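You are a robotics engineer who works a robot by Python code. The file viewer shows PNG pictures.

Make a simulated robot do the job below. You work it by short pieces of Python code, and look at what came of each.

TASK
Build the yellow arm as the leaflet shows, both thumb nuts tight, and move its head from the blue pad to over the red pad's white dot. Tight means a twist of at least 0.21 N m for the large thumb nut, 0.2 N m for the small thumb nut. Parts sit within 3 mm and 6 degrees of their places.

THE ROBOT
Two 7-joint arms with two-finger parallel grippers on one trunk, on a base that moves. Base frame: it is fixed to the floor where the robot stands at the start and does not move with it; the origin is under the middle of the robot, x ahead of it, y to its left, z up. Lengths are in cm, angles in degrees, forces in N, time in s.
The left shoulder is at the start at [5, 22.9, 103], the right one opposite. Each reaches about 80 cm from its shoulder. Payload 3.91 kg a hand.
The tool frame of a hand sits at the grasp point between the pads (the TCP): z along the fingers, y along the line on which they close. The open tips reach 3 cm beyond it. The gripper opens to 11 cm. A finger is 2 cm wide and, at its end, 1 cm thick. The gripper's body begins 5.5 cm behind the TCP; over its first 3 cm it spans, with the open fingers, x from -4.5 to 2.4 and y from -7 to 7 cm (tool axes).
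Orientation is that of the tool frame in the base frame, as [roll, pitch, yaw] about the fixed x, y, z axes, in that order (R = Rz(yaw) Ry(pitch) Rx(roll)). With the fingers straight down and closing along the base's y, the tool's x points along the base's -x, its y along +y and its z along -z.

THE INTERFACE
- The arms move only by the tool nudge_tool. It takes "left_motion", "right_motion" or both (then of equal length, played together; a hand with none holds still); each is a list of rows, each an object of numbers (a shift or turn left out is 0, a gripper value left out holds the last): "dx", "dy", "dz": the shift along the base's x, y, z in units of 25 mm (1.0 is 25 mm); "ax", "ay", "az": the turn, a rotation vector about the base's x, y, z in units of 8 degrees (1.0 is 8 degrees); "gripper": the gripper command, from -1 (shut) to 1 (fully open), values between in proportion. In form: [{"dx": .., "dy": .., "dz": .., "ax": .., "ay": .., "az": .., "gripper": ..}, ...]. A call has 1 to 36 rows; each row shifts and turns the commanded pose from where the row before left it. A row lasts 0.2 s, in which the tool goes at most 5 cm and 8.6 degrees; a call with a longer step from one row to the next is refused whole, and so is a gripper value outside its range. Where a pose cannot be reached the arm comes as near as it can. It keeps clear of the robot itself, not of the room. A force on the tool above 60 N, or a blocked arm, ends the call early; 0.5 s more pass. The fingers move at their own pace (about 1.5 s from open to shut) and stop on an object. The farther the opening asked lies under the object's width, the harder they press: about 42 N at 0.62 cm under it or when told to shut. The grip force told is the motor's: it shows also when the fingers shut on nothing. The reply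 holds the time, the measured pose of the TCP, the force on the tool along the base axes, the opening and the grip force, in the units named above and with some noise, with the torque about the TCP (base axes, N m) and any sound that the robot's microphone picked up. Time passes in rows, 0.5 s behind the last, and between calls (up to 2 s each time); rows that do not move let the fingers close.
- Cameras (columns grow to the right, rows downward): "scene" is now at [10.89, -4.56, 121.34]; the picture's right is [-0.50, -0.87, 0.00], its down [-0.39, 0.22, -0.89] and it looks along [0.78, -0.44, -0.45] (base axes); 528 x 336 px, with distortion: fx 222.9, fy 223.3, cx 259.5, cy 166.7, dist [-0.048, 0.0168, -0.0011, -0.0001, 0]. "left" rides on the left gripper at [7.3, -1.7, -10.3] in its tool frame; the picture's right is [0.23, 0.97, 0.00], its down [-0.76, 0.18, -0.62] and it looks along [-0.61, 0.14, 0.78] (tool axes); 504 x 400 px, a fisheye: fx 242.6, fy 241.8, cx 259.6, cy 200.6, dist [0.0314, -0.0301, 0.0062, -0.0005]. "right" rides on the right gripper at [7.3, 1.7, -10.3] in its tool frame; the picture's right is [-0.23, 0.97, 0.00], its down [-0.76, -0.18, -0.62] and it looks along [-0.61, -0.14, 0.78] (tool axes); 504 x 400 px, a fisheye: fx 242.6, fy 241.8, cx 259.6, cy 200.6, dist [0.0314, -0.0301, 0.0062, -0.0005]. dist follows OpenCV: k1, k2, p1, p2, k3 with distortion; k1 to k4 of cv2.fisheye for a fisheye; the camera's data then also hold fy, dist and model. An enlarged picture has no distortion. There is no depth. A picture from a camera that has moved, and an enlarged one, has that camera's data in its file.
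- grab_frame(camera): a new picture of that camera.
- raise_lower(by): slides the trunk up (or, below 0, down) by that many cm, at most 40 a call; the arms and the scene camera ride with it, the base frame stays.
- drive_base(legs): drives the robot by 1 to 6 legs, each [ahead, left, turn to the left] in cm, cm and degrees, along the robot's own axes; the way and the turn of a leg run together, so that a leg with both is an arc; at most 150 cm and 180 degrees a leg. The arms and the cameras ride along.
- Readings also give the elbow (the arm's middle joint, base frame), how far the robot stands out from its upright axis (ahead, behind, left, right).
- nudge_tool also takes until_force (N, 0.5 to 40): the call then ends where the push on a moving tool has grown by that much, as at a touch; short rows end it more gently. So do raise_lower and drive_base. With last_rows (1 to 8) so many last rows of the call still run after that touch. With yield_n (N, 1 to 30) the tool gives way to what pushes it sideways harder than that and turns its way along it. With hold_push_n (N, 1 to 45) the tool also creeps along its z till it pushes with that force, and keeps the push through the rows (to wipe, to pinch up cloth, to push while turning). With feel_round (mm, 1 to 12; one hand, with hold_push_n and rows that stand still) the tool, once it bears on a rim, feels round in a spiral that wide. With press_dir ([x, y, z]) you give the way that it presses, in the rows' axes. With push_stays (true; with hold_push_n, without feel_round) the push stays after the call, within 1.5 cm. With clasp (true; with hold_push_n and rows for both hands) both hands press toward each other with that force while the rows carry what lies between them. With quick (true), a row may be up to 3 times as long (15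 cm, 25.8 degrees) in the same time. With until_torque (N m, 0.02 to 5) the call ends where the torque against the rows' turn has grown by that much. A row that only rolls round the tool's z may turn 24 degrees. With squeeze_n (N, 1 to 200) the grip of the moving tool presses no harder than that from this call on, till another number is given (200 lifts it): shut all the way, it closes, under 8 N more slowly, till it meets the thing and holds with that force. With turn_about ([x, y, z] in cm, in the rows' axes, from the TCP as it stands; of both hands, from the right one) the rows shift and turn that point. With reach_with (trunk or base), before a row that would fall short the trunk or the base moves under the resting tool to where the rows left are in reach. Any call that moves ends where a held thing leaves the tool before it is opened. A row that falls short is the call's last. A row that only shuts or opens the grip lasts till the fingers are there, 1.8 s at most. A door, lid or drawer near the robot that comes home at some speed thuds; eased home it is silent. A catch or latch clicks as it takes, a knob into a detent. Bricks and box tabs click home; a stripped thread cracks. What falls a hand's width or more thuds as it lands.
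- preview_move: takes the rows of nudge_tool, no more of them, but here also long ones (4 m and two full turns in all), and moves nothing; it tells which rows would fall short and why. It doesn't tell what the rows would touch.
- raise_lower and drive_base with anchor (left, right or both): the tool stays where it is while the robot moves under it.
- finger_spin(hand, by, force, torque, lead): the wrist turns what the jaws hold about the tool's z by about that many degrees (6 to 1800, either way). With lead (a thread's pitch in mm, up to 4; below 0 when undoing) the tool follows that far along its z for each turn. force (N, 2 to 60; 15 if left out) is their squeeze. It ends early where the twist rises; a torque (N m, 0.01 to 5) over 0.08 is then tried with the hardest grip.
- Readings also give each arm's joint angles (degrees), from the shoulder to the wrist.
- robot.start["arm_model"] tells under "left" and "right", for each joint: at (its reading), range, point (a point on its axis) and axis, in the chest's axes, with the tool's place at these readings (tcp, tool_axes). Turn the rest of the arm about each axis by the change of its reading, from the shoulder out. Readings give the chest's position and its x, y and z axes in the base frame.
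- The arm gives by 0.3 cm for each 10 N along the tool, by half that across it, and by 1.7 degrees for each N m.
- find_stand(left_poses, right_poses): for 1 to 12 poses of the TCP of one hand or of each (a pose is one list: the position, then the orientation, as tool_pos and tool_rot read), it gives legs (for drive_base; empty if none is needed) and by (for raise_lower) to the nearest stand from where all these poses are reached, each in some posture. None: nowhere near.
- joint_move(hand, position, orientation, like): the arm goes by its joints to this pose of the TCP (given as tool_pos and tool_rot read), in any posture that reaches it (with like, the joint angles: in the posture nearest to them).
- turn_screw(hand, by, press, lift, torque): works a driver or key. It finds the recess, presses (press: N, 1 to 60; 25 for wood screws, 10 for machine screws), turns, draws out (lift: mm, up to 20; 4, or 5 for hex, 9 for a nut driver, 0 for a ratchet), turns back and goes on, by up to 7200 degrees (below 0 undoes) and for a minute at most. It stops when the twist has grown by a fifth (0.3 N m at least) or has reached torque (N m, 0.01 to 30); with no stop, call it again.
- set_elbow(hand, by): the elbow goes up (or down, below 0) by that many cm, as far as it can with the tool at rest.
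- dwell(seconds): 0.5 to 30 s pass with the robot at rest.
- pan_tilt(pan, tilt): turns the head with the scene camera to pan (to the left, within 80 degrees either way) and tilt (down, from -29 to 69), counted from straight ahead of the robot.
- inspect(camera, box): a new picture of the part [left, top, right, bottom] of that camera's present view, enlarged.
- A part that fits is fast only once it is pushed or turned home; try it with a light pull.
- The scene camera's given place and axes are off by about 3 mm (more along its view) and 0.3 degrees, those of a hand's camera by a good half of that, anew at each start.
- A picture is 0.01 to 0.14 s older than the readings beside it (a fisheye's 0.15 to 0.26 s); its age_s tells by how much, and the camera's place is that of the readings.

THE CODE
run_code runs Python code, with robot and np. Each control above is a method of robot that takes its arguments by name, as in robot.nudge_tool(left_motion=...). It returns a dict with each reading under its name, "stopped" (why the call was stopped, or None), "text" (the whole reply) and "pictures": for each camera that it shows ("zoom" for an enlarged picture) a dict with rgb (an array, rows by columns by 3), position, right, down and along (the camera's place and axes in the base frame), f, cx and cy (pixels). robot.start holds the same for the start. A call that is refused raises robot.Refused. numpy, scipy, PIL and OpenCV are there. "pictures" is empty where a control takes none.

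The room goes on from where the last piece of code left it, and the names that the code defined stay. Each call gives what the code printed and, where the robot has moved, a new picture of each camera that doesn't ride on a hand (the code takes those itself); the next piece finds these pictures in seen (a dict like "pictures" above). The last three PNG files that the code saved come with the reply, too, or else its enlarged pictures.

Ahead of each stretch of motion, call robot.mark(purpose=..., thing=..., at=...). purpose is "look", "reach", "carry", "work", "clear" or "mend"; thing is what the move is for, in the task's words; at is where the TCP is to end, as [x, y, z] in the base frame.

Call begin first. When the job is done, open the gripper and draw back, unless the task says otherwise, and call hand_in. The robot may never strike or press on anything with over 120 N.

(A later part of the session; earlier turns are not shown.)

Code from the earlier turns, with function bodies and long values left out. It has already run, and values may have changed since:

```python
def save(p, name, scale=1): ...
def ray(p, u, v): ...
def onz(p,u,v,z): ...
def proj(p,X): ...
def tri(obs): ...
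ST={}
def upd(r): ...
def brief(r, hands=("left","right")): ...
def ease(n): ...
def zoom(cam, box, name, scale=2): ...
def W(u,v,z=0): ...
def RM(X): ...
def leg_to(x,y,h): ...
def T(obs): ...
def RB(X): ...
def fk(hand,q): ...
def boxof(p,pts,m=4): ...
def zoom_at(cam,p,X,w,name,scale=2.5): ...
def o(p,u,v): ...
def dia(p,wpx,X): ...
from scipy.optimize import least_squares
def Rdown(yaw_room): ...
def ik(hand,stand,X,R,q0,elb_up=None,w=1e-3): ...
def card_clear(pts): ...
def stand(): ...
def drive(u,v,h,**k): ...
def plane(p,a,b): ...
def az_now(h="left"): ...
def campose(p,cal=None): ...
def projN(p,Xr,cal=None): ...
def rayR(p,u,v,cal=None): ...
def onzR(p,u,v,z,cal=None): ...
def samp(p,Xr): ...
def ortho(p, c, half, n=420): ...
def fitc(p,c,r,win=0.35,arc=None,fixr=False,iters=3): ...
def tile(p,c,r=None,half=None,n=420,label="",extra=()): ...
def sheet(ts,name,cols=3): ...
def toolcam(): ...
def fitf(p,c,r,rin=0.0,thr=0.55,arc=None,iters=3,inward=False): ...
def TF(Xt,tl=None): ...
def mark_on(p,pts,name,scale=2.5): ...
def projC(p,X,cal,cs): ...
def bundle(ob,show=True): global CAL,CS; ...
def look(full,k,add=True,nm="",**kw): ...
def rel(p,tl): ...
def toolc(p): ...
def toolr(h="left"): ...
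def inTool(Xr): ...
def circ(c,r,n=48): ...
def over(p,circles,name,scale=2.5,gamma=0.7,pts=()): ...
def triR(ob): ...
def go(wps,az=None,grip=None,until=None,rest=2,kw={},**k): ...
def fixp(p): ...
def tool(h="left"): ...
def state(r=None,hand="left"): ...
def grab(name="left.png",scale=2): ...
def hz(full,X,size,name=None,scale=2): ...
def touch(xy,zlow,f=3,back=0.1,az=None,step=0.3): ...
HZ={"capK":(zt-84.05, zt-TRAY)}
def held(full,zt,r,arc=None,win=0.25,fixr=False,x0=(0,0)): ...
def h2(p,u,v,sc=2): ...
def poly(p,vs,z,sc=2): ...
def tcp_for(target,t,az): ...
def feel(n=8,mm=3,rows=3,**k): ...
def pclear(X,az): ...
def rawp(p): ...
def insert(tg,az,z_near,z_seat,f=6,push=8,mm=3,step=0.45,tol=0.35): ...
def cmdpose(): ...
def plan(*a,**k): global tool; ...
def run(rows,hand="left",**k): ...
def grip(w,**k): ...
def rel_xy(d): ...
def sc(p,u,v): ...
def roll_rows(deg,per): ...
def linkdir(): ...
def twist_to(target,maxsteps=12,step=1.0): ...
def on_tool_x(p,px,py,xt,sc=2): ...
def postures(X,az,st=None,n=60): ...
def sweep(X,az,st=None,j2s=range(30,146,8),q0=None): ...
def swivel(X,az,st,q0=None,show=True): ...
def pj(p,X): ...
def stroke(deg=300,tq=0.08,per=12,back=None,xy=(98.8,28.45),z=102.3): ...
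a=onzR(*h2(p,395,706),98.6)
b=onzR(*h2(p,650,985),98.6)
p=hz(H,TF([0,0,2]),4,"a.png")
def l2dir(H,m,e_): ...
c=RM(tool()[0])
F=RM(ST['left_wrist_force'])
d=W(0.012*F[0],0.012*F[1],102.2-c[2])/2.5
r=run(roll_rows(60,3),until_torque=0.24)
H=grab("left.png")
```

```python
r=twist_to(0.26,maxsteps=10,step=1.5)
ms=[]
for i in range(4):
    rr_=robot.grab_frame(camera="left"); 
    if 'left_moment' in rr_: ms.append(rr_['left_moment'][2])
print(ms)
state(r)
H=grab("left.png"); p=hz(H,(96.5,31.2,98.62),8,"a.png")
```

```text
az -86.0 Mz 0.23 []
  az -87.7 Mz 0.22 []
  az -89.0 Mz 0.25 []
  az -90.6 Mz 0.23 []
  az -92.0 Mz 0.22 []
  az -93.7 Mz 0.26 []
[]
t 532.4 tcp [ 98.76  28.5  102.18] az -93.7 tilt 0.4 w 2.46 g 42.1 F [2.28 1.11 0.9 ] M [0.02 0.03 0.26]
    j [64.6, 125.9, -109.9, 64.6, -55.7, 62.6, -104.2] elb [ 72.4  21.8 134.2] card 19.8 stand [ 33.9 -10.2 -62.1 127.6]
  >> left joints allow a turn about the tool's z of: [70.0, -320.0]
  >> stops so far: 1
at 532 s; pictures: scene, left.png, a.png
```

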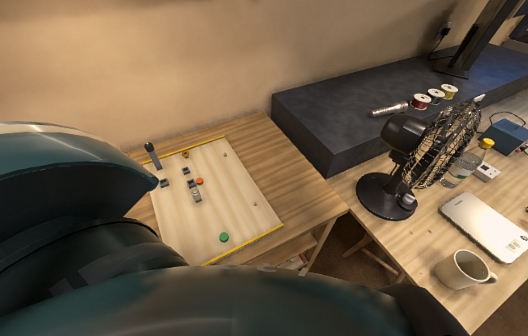

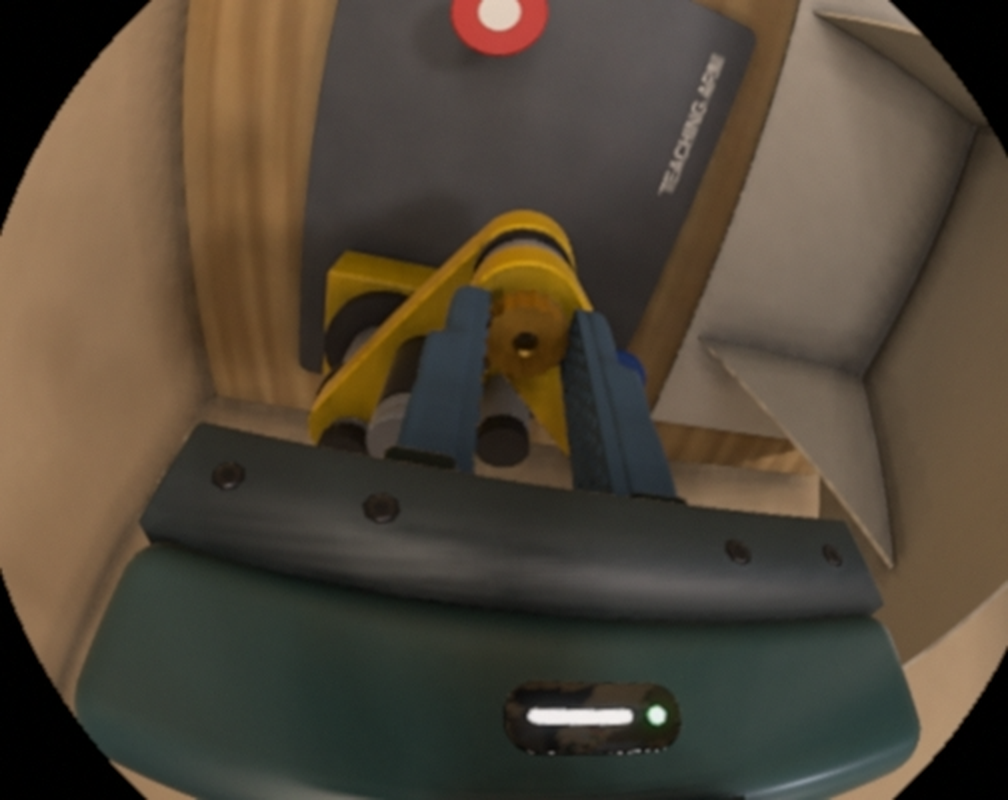

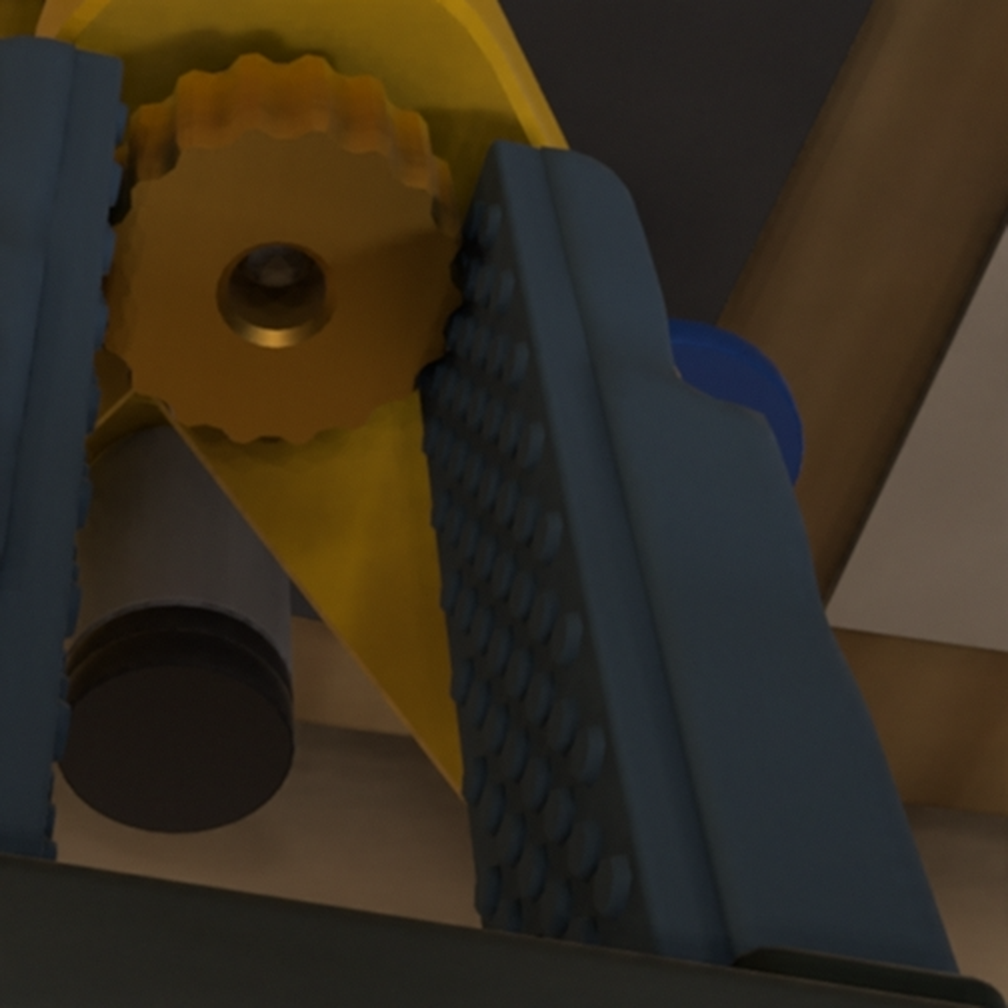

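```python
a=onzR(*h2(p,165,408),98.6); b=onzR(*h2(p,463,798),98.6); d=b-a; print("link 2 edge",np.degrees(np.arctan2(d[1],d[0])))
r=run(roll_rows(14,2.8)); 
ms=[ST['left_moment'][2]]
for i in range(2):
    r=upd(robot.dwell(seconds=0.5)); ms.append(ST['left_moment'][2])
print(ms,[l for l in r["text"].splitlines() if l.startswith("heard")])
H=grab("left.png"); p=hz(H,(96.5,31.2,98.62),8,"a.png")
```

```text
link 2 edge 130.51450323882753
t 533.7 tcp [ 98.75  28.62 102.29] az -107.7 tilt 0.2 w 2.47 g 42.6 F [0.45 0.24 2.2 ] M [ 0.04 -0.02  0.29]
    j [66.5, 126.2, -109.7, 64.4, -57.6, 63.5, -117.8] elb [ 72.2  22.4 133.7] card 19.6 stand [ 33.9 -10.2 -62.1 127.6]
  >> left joints allow a turn about the tool's z of: [50.0, -330.0]
  >> stops so far: 1
[0.29, 0.14, 0.1] []
at 535 s; pictures: scene, left.png, a.png
```

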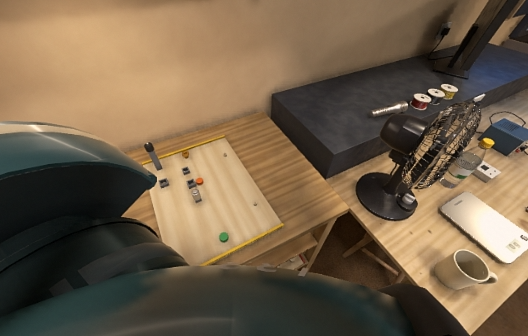

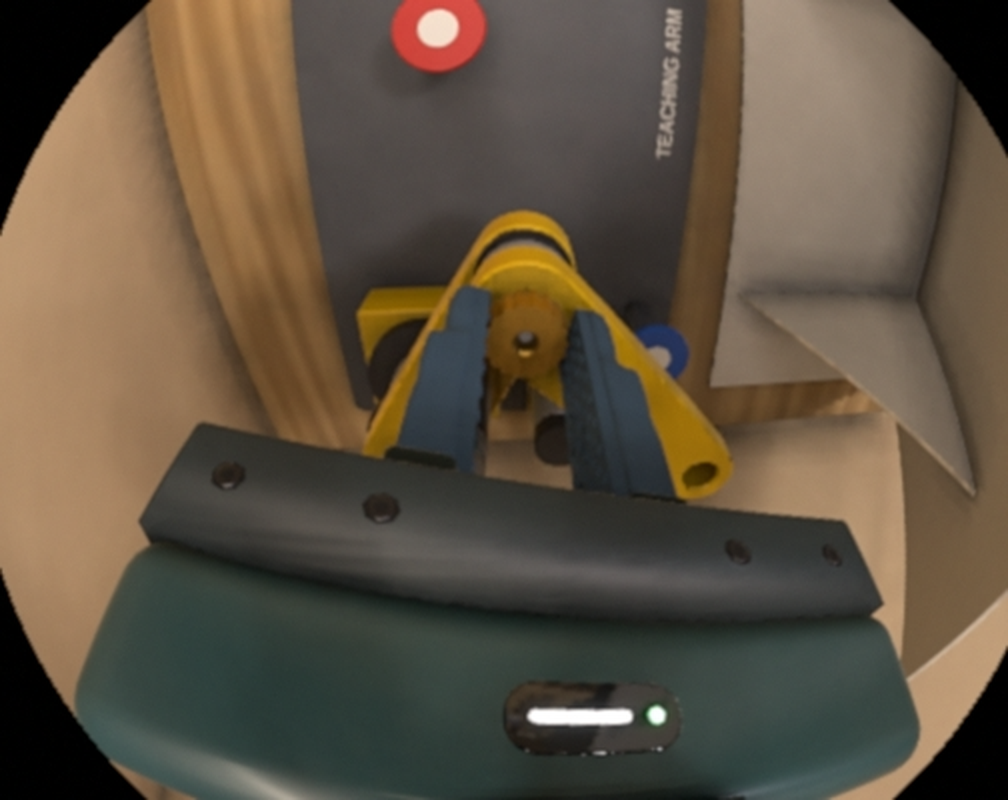

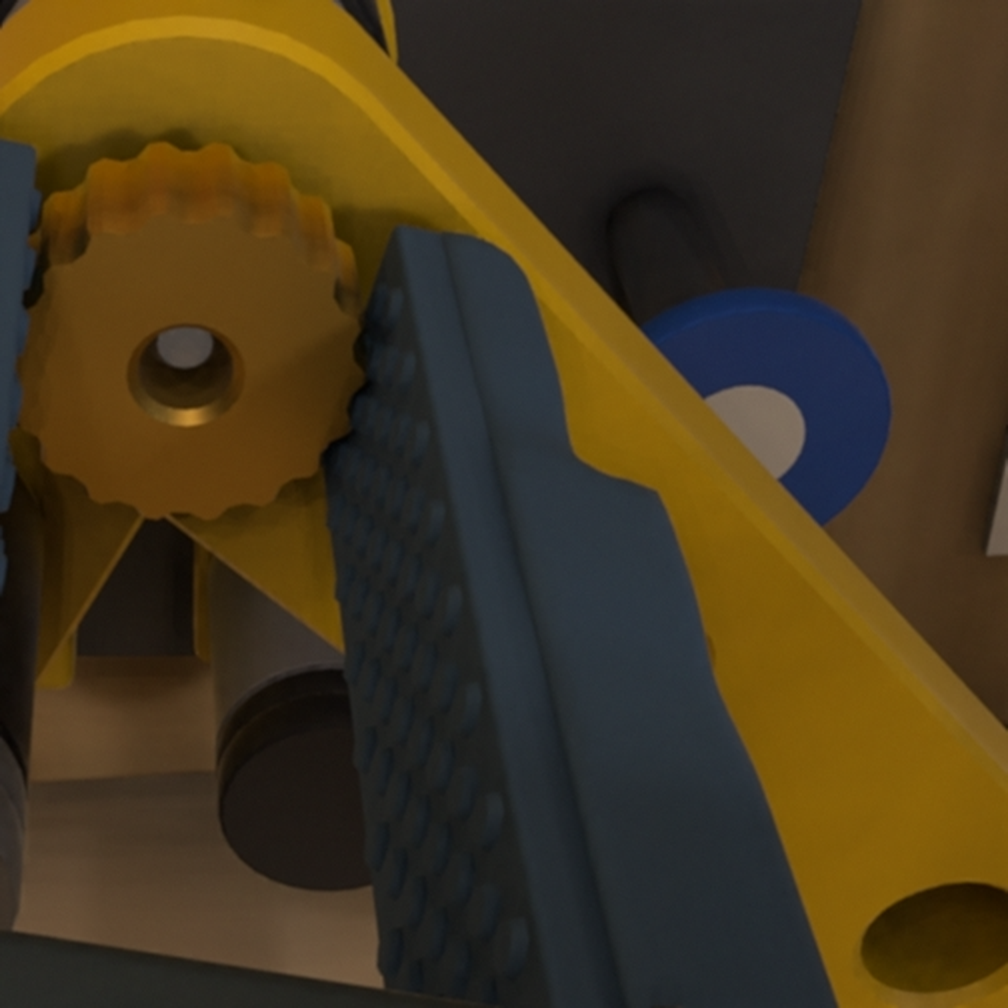

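```python
l2dir(H,(700,475),(700,475))
a=onzR(*h2(p,170,516),98.6); b=onzR(*h2(p,341,650),98.6); d=b-a; print("link 2 edge",np.degrees(np.arctan2(d[1],d[0])))
for az in (270,310,350): 
    swivel((86.72,-17.05,87.5),az,tuple(stand().round(1)))
swivel((95.1,32.7,103),310,tuple(stand().round(1)))
```

```text
mid [91.79 36.82 98.62] end [91.79 36.82 98.62] dir 130.3
link 2 edge 131.18959280975852
(33.9, -10.2, -62.1, 127.6) j1 101 j2 81 j3 -145 c 13.8 | j1 92 j2 82 j3 -135 c 13.3 | j1 79 j2 84 j3 -120 c 12.7 | j1 65 j2 84 j3 -105 c 12.3 | j1 51 j2 84 j3 -90 c 11.9
(33.9, -10.2, -62.1, 127.6) j1 101 j2 81 j3 -145 c 13.8 | j1 92 j2 82 j3 -135 c 13.3 | j1 79 j2 84 j3 -120 c 12.7 | j1 65 j2 84 j3 -105 c 12.3 | j1 51 j2 84 j3 -90 c 11.9
(33.9, -10.2, -62.1, 127.6) j1 101 j2 81 j3 -145 c 13.8 | j1 92 j2 82 j3 -135 c 13.3 | j1 79 j2 84 j3 -120 c 12.7 | j1 65 j2 84 j3 -105 c 12.3 | j1 51 j2 84 j3 -90 c 11.9
(33.9, -10.2, -62.1, 127.6) j1 43 j2 125 j3 -120 c 19.9 | j1 83 j2 136 j3 -105 c 17.2
at 535 s; pictures: none, as the robot has not moved
```

```python
c=RM(tool()[0])
robot.mark(purpose="clear",thing="small thumb nut",at=list(W(c[0],c[1],106)))
r=grip(3.6)
c=RM(cmdpose()[0])
robot.mark(purpose="reach",thing="small motor",at=list(W(86.72,-17.05,87.7)))
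r=go([(c[0],c[1],105.5),(98.3,22,107.5),(96,-3,105),(89,-14.5,98),(86.7,-17.0,93.5)],az=270,grip=3.6,rest=3,turn_at=(0.15,1))
H=grab("left.png")
p,cm,rr,q=look(H,'motorS',nm='mS hover'); over(p,[(cm,rr)],"b.png",scale=1.5)
p=hz(H,(86.7,-17.05,86),5,"a.png")
look(H,'capO',nm='mS hover')
```

```text
t 535.2 tcp [ 98.83  28.47 102.36] az -108.1 tilt 0.1 w 3.56 g 0.1 F [ 0.21 -0.35  0.1 ] M [ 0.   -0.01  0.02]
    j [66.6, 126.2, -109.8, 64.5, -57.6, 63.3, -118.1] elb [ 72.2  22.4 133.7] card 19.5 stand [ 33.9 -10.2 -62.1 127.6]
  >> left joints allow a turn about the tool's z of: [50.0, -330.0]
  >> stops so far: 1
t 540.1 tcp [ 86.95 -17.04  93.41] az -90.2 tilt 0.1 w 3.56 g 0.1 F [-0.17 -0.47 -0.2 ] M [-0.01  0.03  0.01]
    j [25.5, 90.4, -56.4, 114.0, -103.0, 61.9, -1.1] elb [ 84.7   9.  127. ] card 14.4 stand [ 33.9 -10.2 -62.1 127.8]
  >> left joints allow a turn about the tool's z of: [170.0, -170.0]
  >> stops so far: 1
motorS [ 86.82 -16.99  87.58] r 0.670 q 0.87 off [0.1  0.06 0.  ]
capO [ 93.29 -19.75  84.07] r 1.114 q 0.88 off [0.2  0.01 0.  ]
at 540 s; pictures: scene, left.png, b.png, a.png
```

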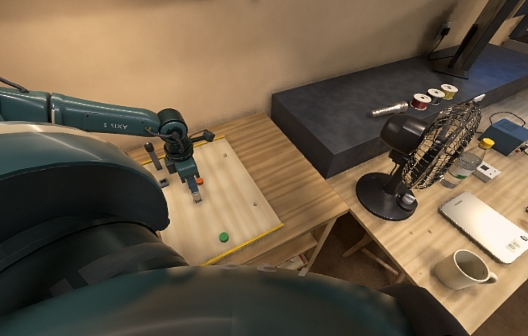

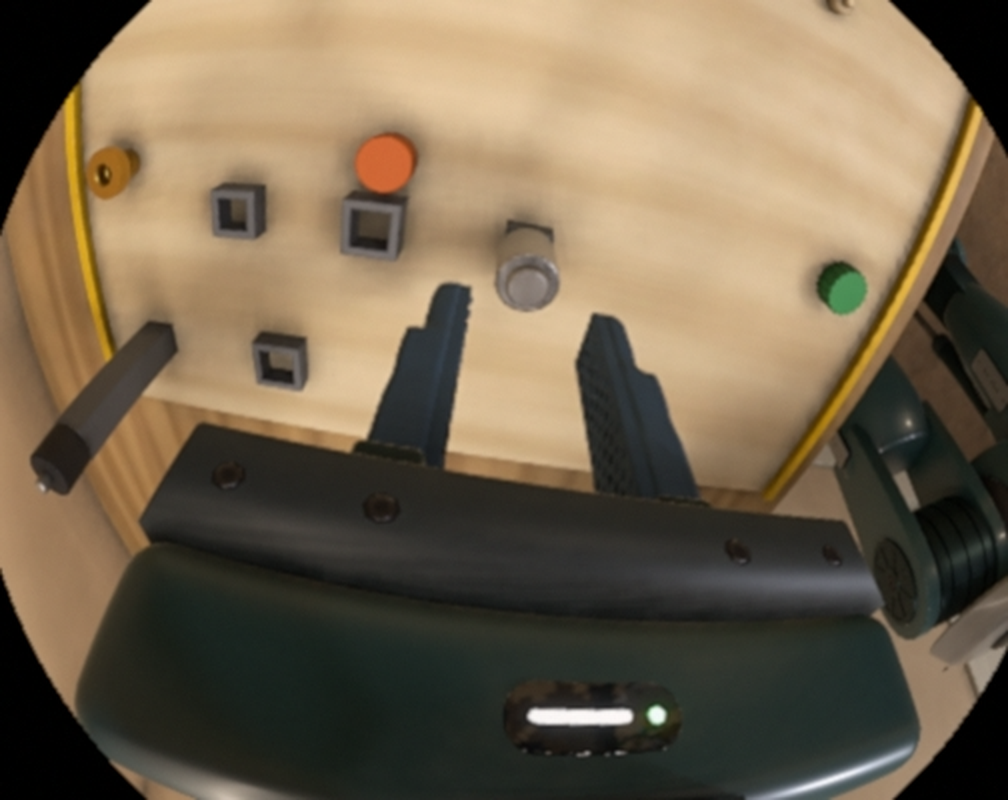

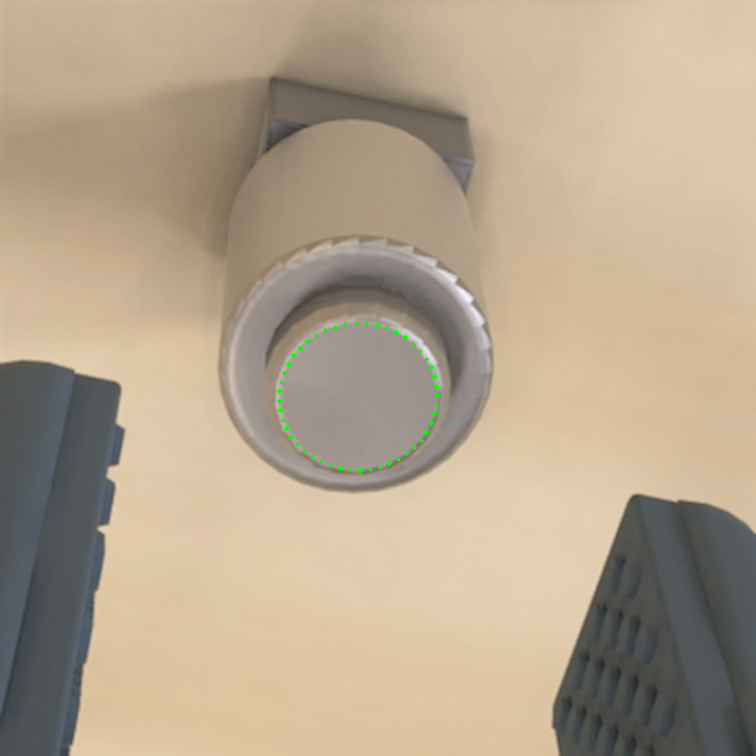

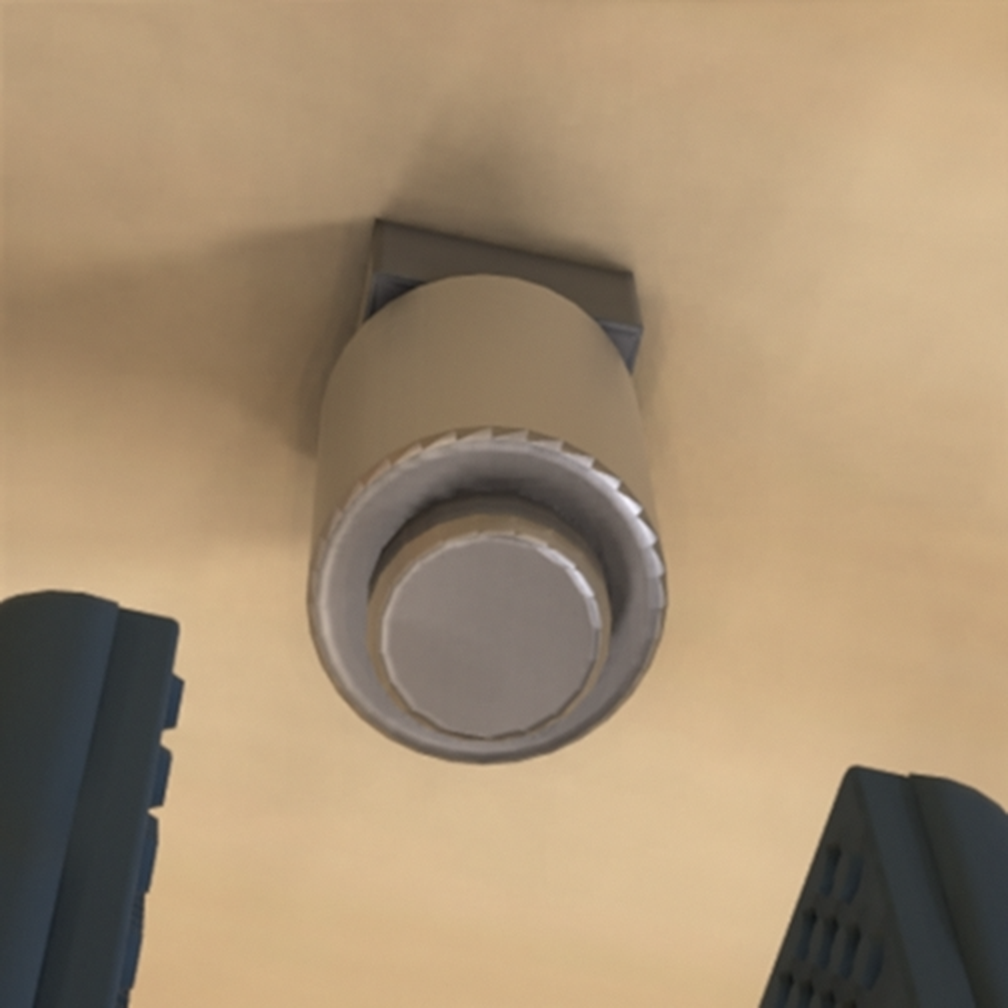

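```python
def height(p,lo,hi,z0,sc=2):
    b=onzR(*h2(p,*lo,sc),z0); zs=np.arange(z0,z0+14,0.01); e=[np.linalg.norm(onzR(*h2(p,*hi,sc),z)[:2]-b[:2]) for z in zs]; return b,zs[np.argmin(e)],min(e)
b1,zh1,e1=height(p,(376,218),(372,272),82.9); b2,zh2,e2=height(p,(634,272),(642,327),82.9); print(b1,zh1,b2,zh2,np.linalg.norm(b1-b2))
zh=(zh1+zh2)/2
x=poly(p,[(330,372),(365,320),(420,284),(485,273),(550,289),(603,330),(634,380)],zh+0.05)
for z in (86.8,87.0,87.2,87.4): print(z,poly(p,[(308,600),(335,510),(400,452),(490,425),(590,455),(650,525),(667,605),(640,690),(580,745),(485,764),(390,735),(330,680)],z))
for z in (87.4,87.6,87.8): print(z,onzR(*h2(p,490,637),z))
```

```text
[ 87.86 -18.01  82.9 ] 84.14000000000064 [ 85.84 -18.06  82.9 ] 84.11000000000062 2.016791236225663
[ 86.83 -17.     1.21] [ -11.4  -33.4  -56.1  -78.6 -101.6 -125.2 -146.2] [1.21 1.22 1.22 1.22 1.21 1.21 1.22]
[ 86.78 -16.89   1.21] [  11.6  -19.9  -47.8  -76.7 -109.1 -139.5 -167.7  161.6  134.5  102.3   68.1   40.2] [1.22 1.22 1.21 1.23 1.22 1.19 1.2  1.23 1.24 1.2  1.19 1.22]
86.8 [ 86.78 -16.89   1.21]
[ 86.8  -16.97   1.2 ] [  11.6  -19.9  -47.8  -76.7 -109.1 -139.5 -167.7  161.6  134.5  102.3   68.1   40.2] [1.21 1.2  1.19 1.22 1.2  1.18 1.19 1.21 1.23 1.19 1.18 1.21]
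87.0 [ 86.8  -16.97   1.2 ]
[ 86.83 -17.06   1.19] [  11.6  -19.9  -47.8  -76.7 -109.1 -139.5 -167.7  161.6  134.5  102.3   68.1   40.2] [1.19 1.19 1.18 1.2  1.19 1.17 1.17 1.2  1.21 1.18 1.16 1.19]
87.2 [ 86.83 -17.06   1.19]
[ 86.85 -17.15   1.17] [  11.6  -19.9  -47.8  -76.7 -109.1 -139.5 -167.7  161.6  134.5  102.3   68.1   40.2] [1.18 1.17 1.16 1.19 1.17 1.15 1.16 1.18 1.2  1.16 1.15 1.18]
87.4 [ 86.85 -17.15   1.17]
87.4 [ 86.79 -16.93  87.4 ]
87.6 [ 86.82 -17.02  87.6 ]
87.8 [ 86.84 -17.11  87.8 ]
at 540 s; pictures: none, as the robot has not moved
```

```python
r=go([(86.83,-17.0,91),(86.83,-17.0,87.9)],az=270,rest=2)
H=grab(None); p,cm,rr,q=look(H,'motorS',add=False); print(inTool(cm))
r=grip(0)
zt=RM(tool()[0])[2]; HZ['motorS']=(zt-87.55,zt-84.15); print(HZ['motorS'])
H=grab("left.png"); p=hz(H,TF([0,0,HZ['motorS'][0]]),3.5)
cm,rr,q=fitf(p,TF([0,0,HZ['motorS'][0]]),0.67); t_m=inTool(cm); print(cm,t_m,rr,q); over(p,[(cm,rr),(TF([t_m[0],t_m[1],HZ['motorS'][1]]),1.21)],"a.png",scale=2)
```

```text
t 541.2 tcp [ 86.83 -17.15  87.91] az -89.8 tilt 0.3 w 3.56 g 0.0 F [ 0.29  0.09 -0.5 ] M [-0.01 -0.    0.01]
    j [22.1, 83.8, -59.1, 107.9, -109.5, 57.3, 0.3] elb [ 85.    7.8 123.6] card 11.2 stand [ 33.9 -10.2 -62.1 127.8]
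  >> left joints allow a turn about the tool's z of: [170.0, -170.0]
  >> stops so far: 1
motorS [ 86.89 -16.92  87.58] r 0.501 q 0.41 off [0.17 0.13 0.  ]
[-0.23 -0.06  0.33]
t 542.0 tcp [ 86.83 -17.15  87.9 ] az -89.8 tilt 0.2 w 2.24 g 42.5 F [0.2  0.37 0.  ] M [-0.01 -0.02  0.  ]
    j [22.1, 83.8, -59.1, 107.9, -109.5, 57.3, 0.3] elb [ 85.    7.8 123.6] card 11.2 stand [ 33.9 -10.2 -62.1 127.8]
  >> left joints allow a turn about the tool's z of: [170.0, -170.0]
  >> stops so far: 1
(0.3500000000000085, 3.75)
[ 86.93 -16.93  87.55] [-0.22 -0.11  0.35] 0.5953427687235575 0.34444444444444444
at 542 s; pictures: scene, left.png, a.png
```

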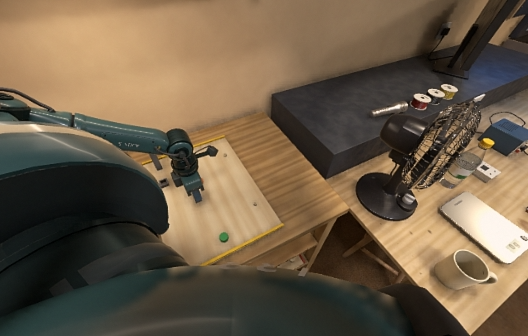

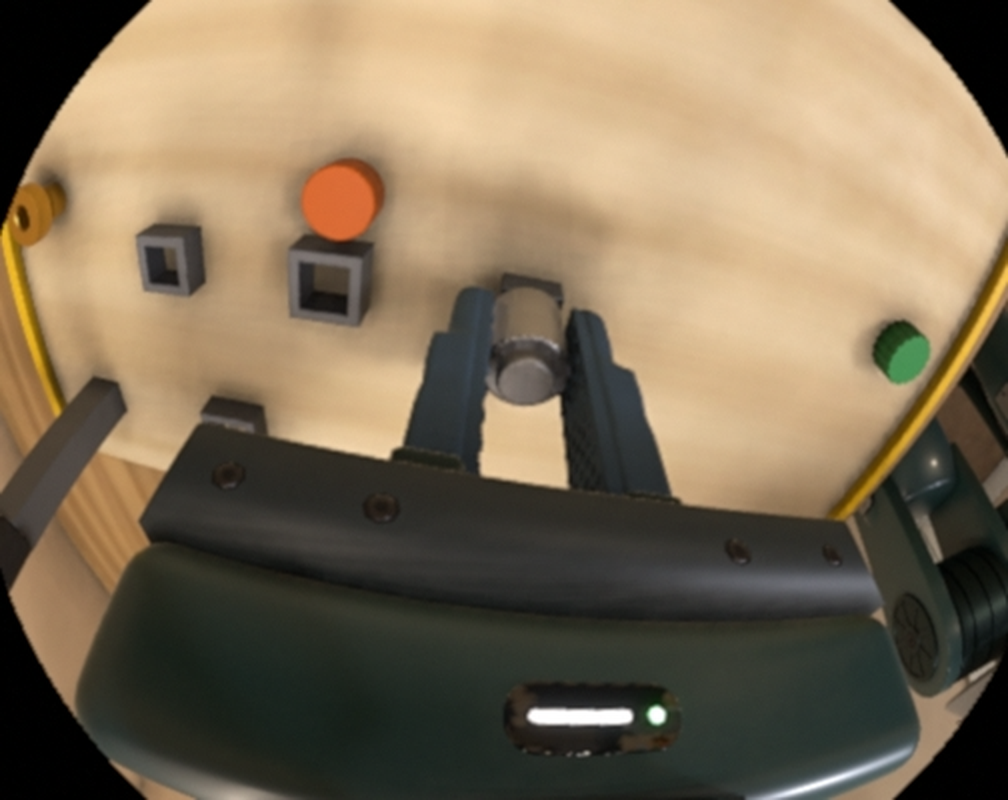

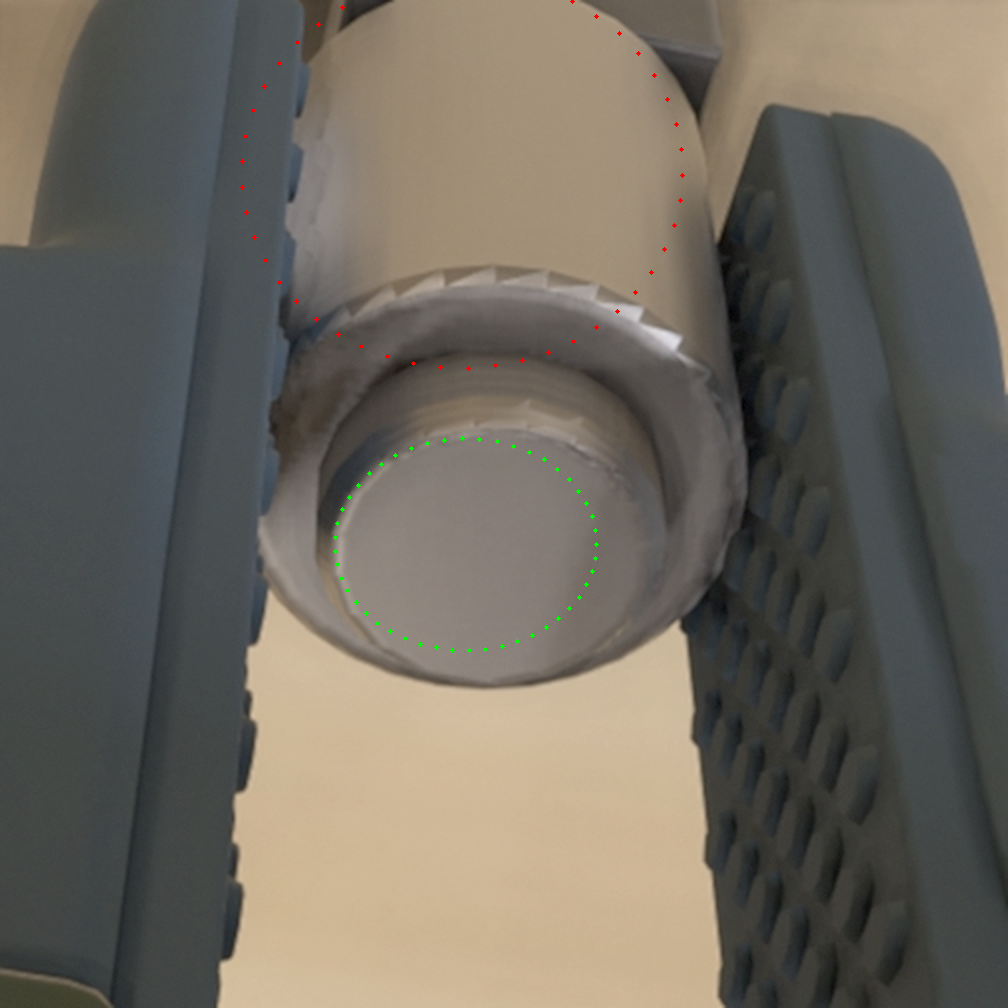

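```python
x=poly(p,[(330,312),(400,277),(490,264),(590,281),(680,337),(722,590-10),(650,648),(570,679),(480,688),(400,675),(330,643),(275,590)],87.05); t_m=inTool((x[0],x[1],87.05)); print(t_m)
MID=np.array([95.1,32.8])
tg=tcp_for(MID,t_m,270)
robot.mark(purpose="carry",thing="small motor",at=list(W(tg[0],tg[1],102.37)))
c=RM(cmdpose()[0])
r=go([(c[0],c[1],91),(89,-14.5,98),(95.5,-3,106),(96.5,20,108.5),(tg[0],tg[1],106.3)],az=270,rest=3)
H=grab("left.png"); p=hz(H,(MID[0],MID[1],100.5),7,"a.png")
```

```text
[ 86.79 -16.94   1.21] [ -39.2  -56.4  -75.5  -97.1 -121.7  167.5  142.6  122.1  100.7   81.3   62.5   42.7] [1.22 1.23 1.22 1.2  1.18 1.23 1.23 1.21 1.2  1.21 1.21 1.2 ]
[-0.22  0.03  0.85]
t 547.1 tcp [ 94.95  32.78 106.08] az -89.9 tilt 0.2 w 2.24 g 41.7 F [ 0.15 -0.48 -1.1 ] M [0.   0.03 0.03]
    j [64.0, 134.4, -107.4, 66.3, -56.2, 66.9, -105.9] elb [ 68.6  23.3 136. ] card 21.3 stand [ 33.9 -10.2 -62.1 127.7]
  >> left joints allow a turn about the tool's z of: [70.0, -330.0]
  >> stops so far: 1
at 547 s; pictures: scene, left.png, a.png
```

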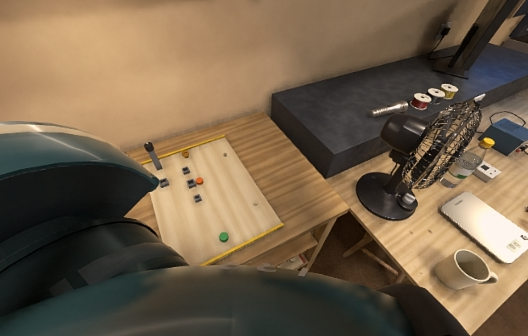

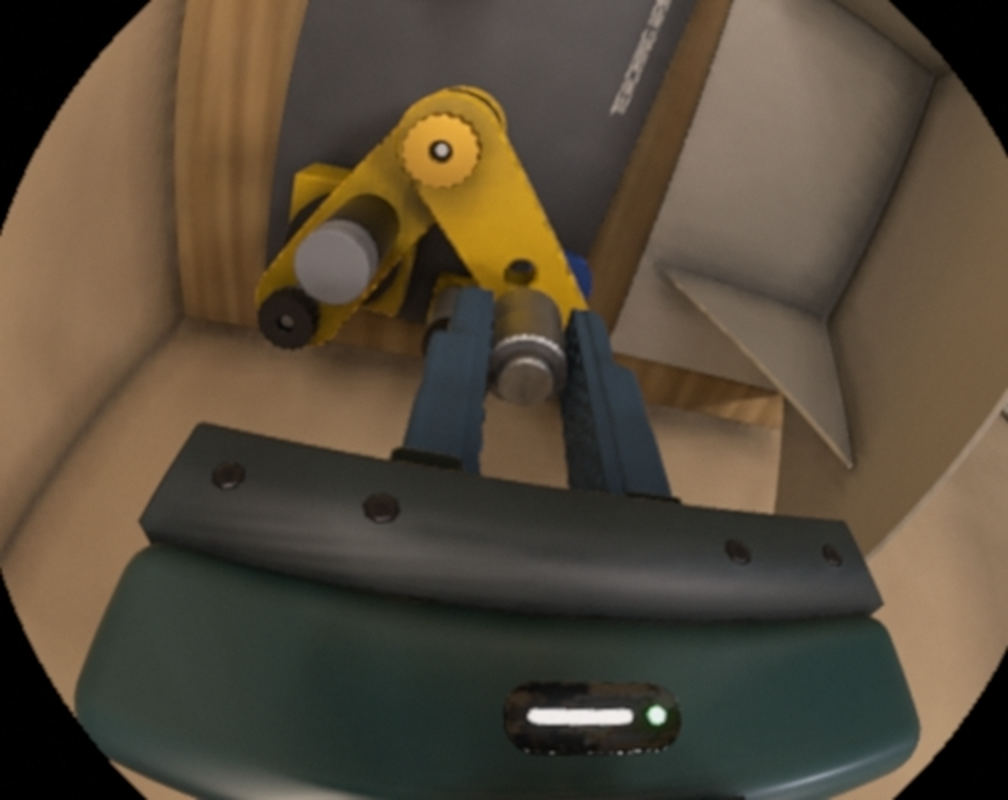

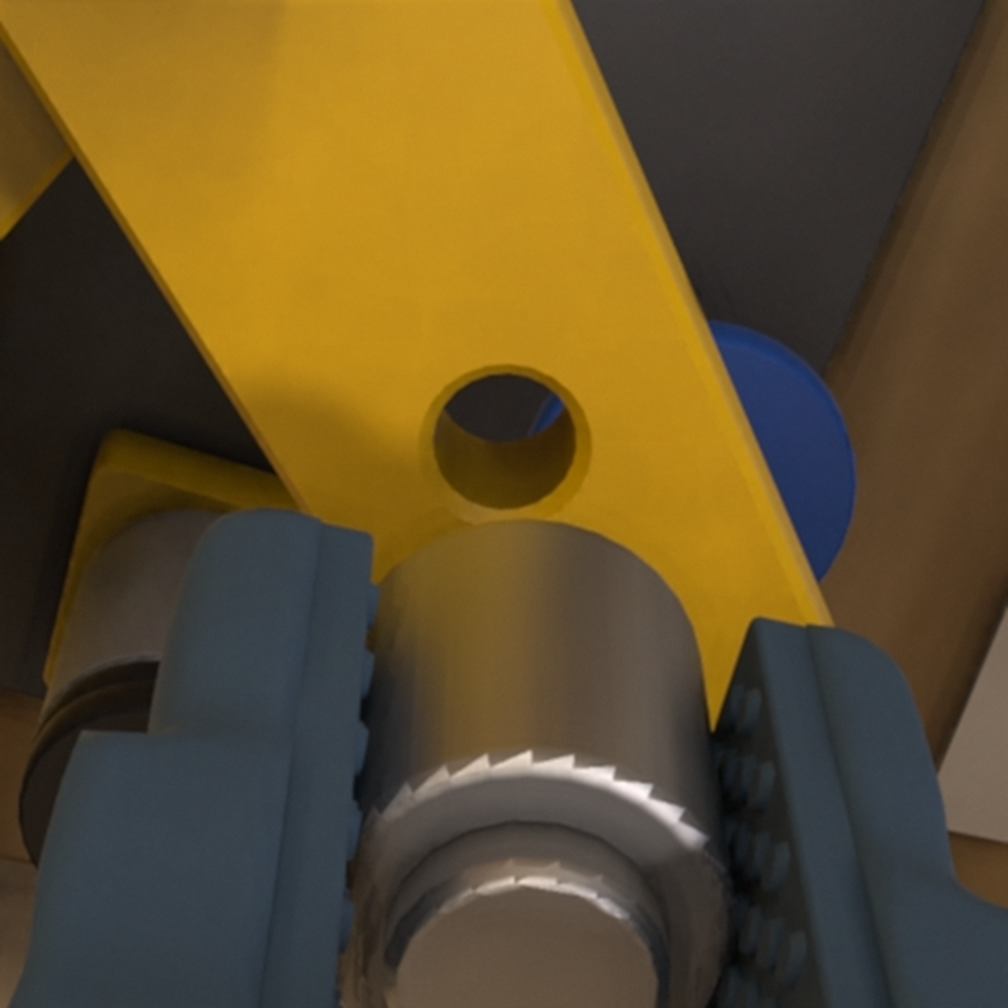

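```python
zt=RM(tool()[0])[2]
xh=poly(p,[(419,445),(440,390),(505,364),(565,385),(592,440),(575,495),(440,497)],98.62)
xb=poly(p,[(385,578),(420,547),(470,526),(525,520),(590,532),(650,567),(688,615)],zt-3.73)
print(inTool((xb[0],xb[1],zt-3.73)), TF(t_m), xh[:2]-xb[:2], RM(cmdpose()[0]),RM(tool()[0]))
d=xh[:2]-(xb[:2]+TF(t_m)[:2])/2
tg=rel_xy(d); print(d,tg)
r=go([(tg[0],tg[1],104.4)],az=270,rest=2,vmax=0.8)
H=grab(None); p=hz(H,(MID[0],MID[1],99.5),6,"a.png")
print(TF(t_m)[:2]-xh[:2])
```

```text
[95.02 32.93  0.69] [  11.8  -29.1  -76.1 -119.  -162.1  157.1   51.9] [0.69 0.7  0.68 0.69 0.69 0.69 0.68]
[94.92 33.    1.21] [ -28.9  -44.   -60.7  -77.4  -97.7 -119.9 -140.5] [1.2  1.22 1.22 1.21 1.21 1.21 1.21]
[-0.24  0.02  3.73] [ 94.92  32.99 105.23] [ 0.1  -0.07] [ 95.06  32.66 106.21] [ 94.95  32.78 106.08]
[ 0.1  -0.07] [95.16 32.59]
t 548.4 tcp [ 95.15  32.67 104.53] az -89.9 tilt 0.2 w 2.24 g 41.9 F [ 0.95 -0.03 -0.9 ] M [-0.02  0.01  0.01]
    j [67.2, 133.4, -109.4, 65.6, -58.2, 66.0, -105.2] elb [ 68.9  23.9 135. ] card 20.0 stand [ 33.9 -10.2 -62.1 127.9]
  >> left joints allow a turn about the tool's z of: [70.0, -320.0]
  >> stops so far: 1
[ 0.1  -0.04]
at 548 s; pictures: scene, a.png
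```

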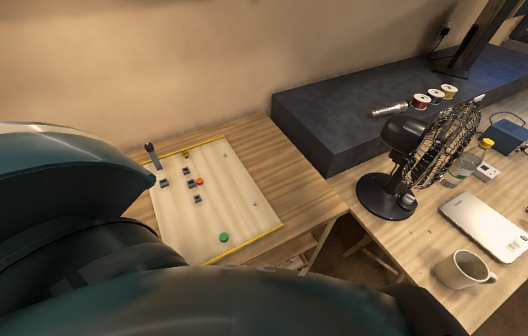

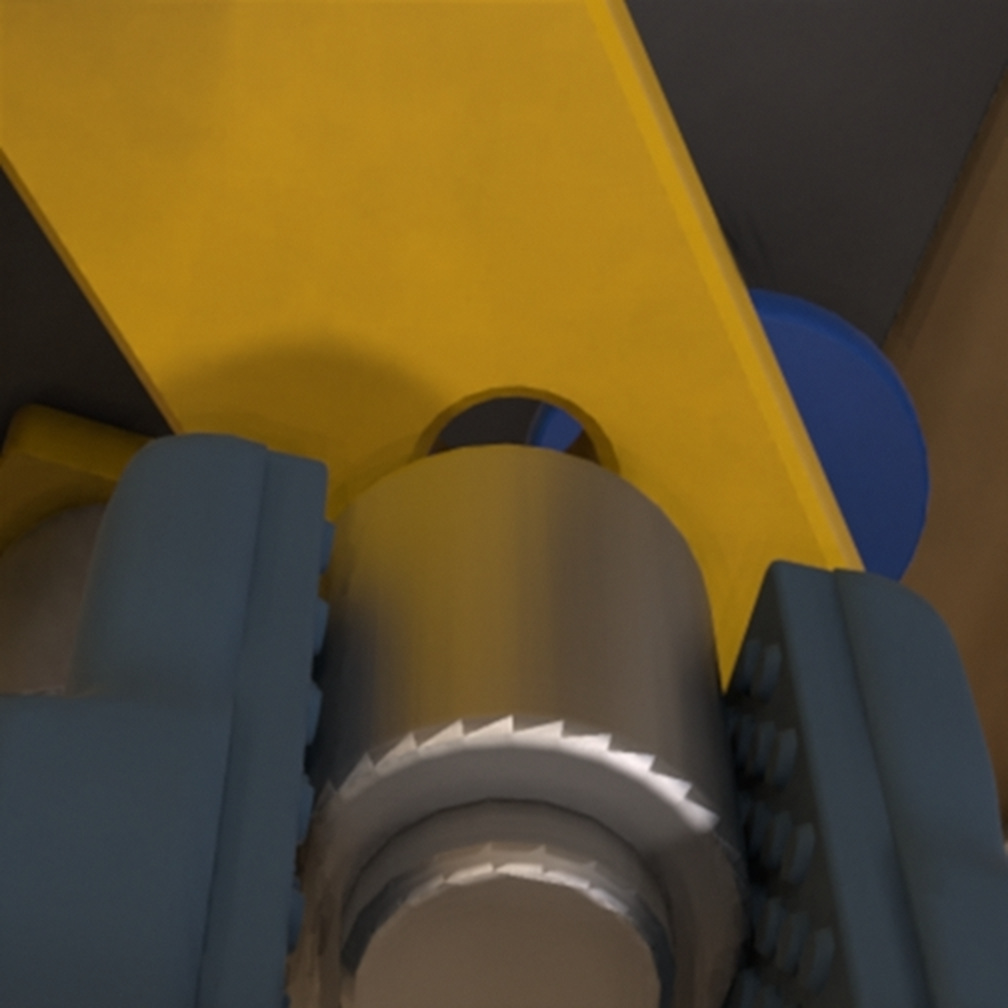

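```python
Y=np.array([onzR(*h2(p,*a),98.62) for a in [(413,460),(450,405),(515,386),(575,402),(620,475)]]); s=least_squares(lambda x:np.hypot(Y[:,0]-x[0],Y[:,1]-x[1])-0.69,[95,32.9]); d=s.x-TF(t_m)[:2]; print(s.x,d,s.fun)
tg=rel_xy(d*0.8)
r=insert(tg,270,104.0,102.37,f=11,push=11,mm=3,step=0.3)
H=grab("left.png"); p=hz(H,(MID[0],MID[1],99.5),6,"a.png")
```

```text
[94.99 32.96] [-0.13  0.07] [-0.02  0.01 -0.    0.   -0.01]
t 550.7 tcp [ 95.    32.65 103.26] az -89.9 tilt 0.1 w 2.24 g 42.4 F [-0.46  0.49 -0.4 ] M [-0.04 -0.02  0.01]
    j [68.5, 132.8, -111.4, 65.5, -58.3, 64.5, -105.3] elb [ 69.3  23.5 134.3] card 19.0 stand [ 33.9 -10.2 -62.1 127.8]
  >> left joints allow a turn about the tool's z of: [70.0, -320.0]
  >> stops so far: 1
  >> stopped in row 9 (left hand): the force on the tool changed by as much as was asked; the commanded pose now lies on the row's line, as far along as the tool got
-- bears early, feeling round
t 553.5 tcp [ 95.02  32.58 102.25] az -90.0 tilt 0.4 w 2.24 g 41.9 F [-1.29 -0.91  2.4 ] M [0.01 0.08 0.01]
    j [69.9, 132.3, -113.2, 65.0, -58.3, 63.2, -105.7] elb [ 69.3  23.9 133.8] card 18.1 stand [ 33.9 -10.2 -62.1 127.8]
  >> left joints allow a turn about the tool's z of: [70.0, -320.0]
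  >> the left tool went since the first touch: [-0.02, 0.05, -0.08]
  >> heard: snap
  >> stops so far: 1
  >> stopped in row 3 (left hand): it sank and bears again, or is held from two sides; the commanded pose is now the measured one
at 554 s; pictures: scene, left.png, a.png
```

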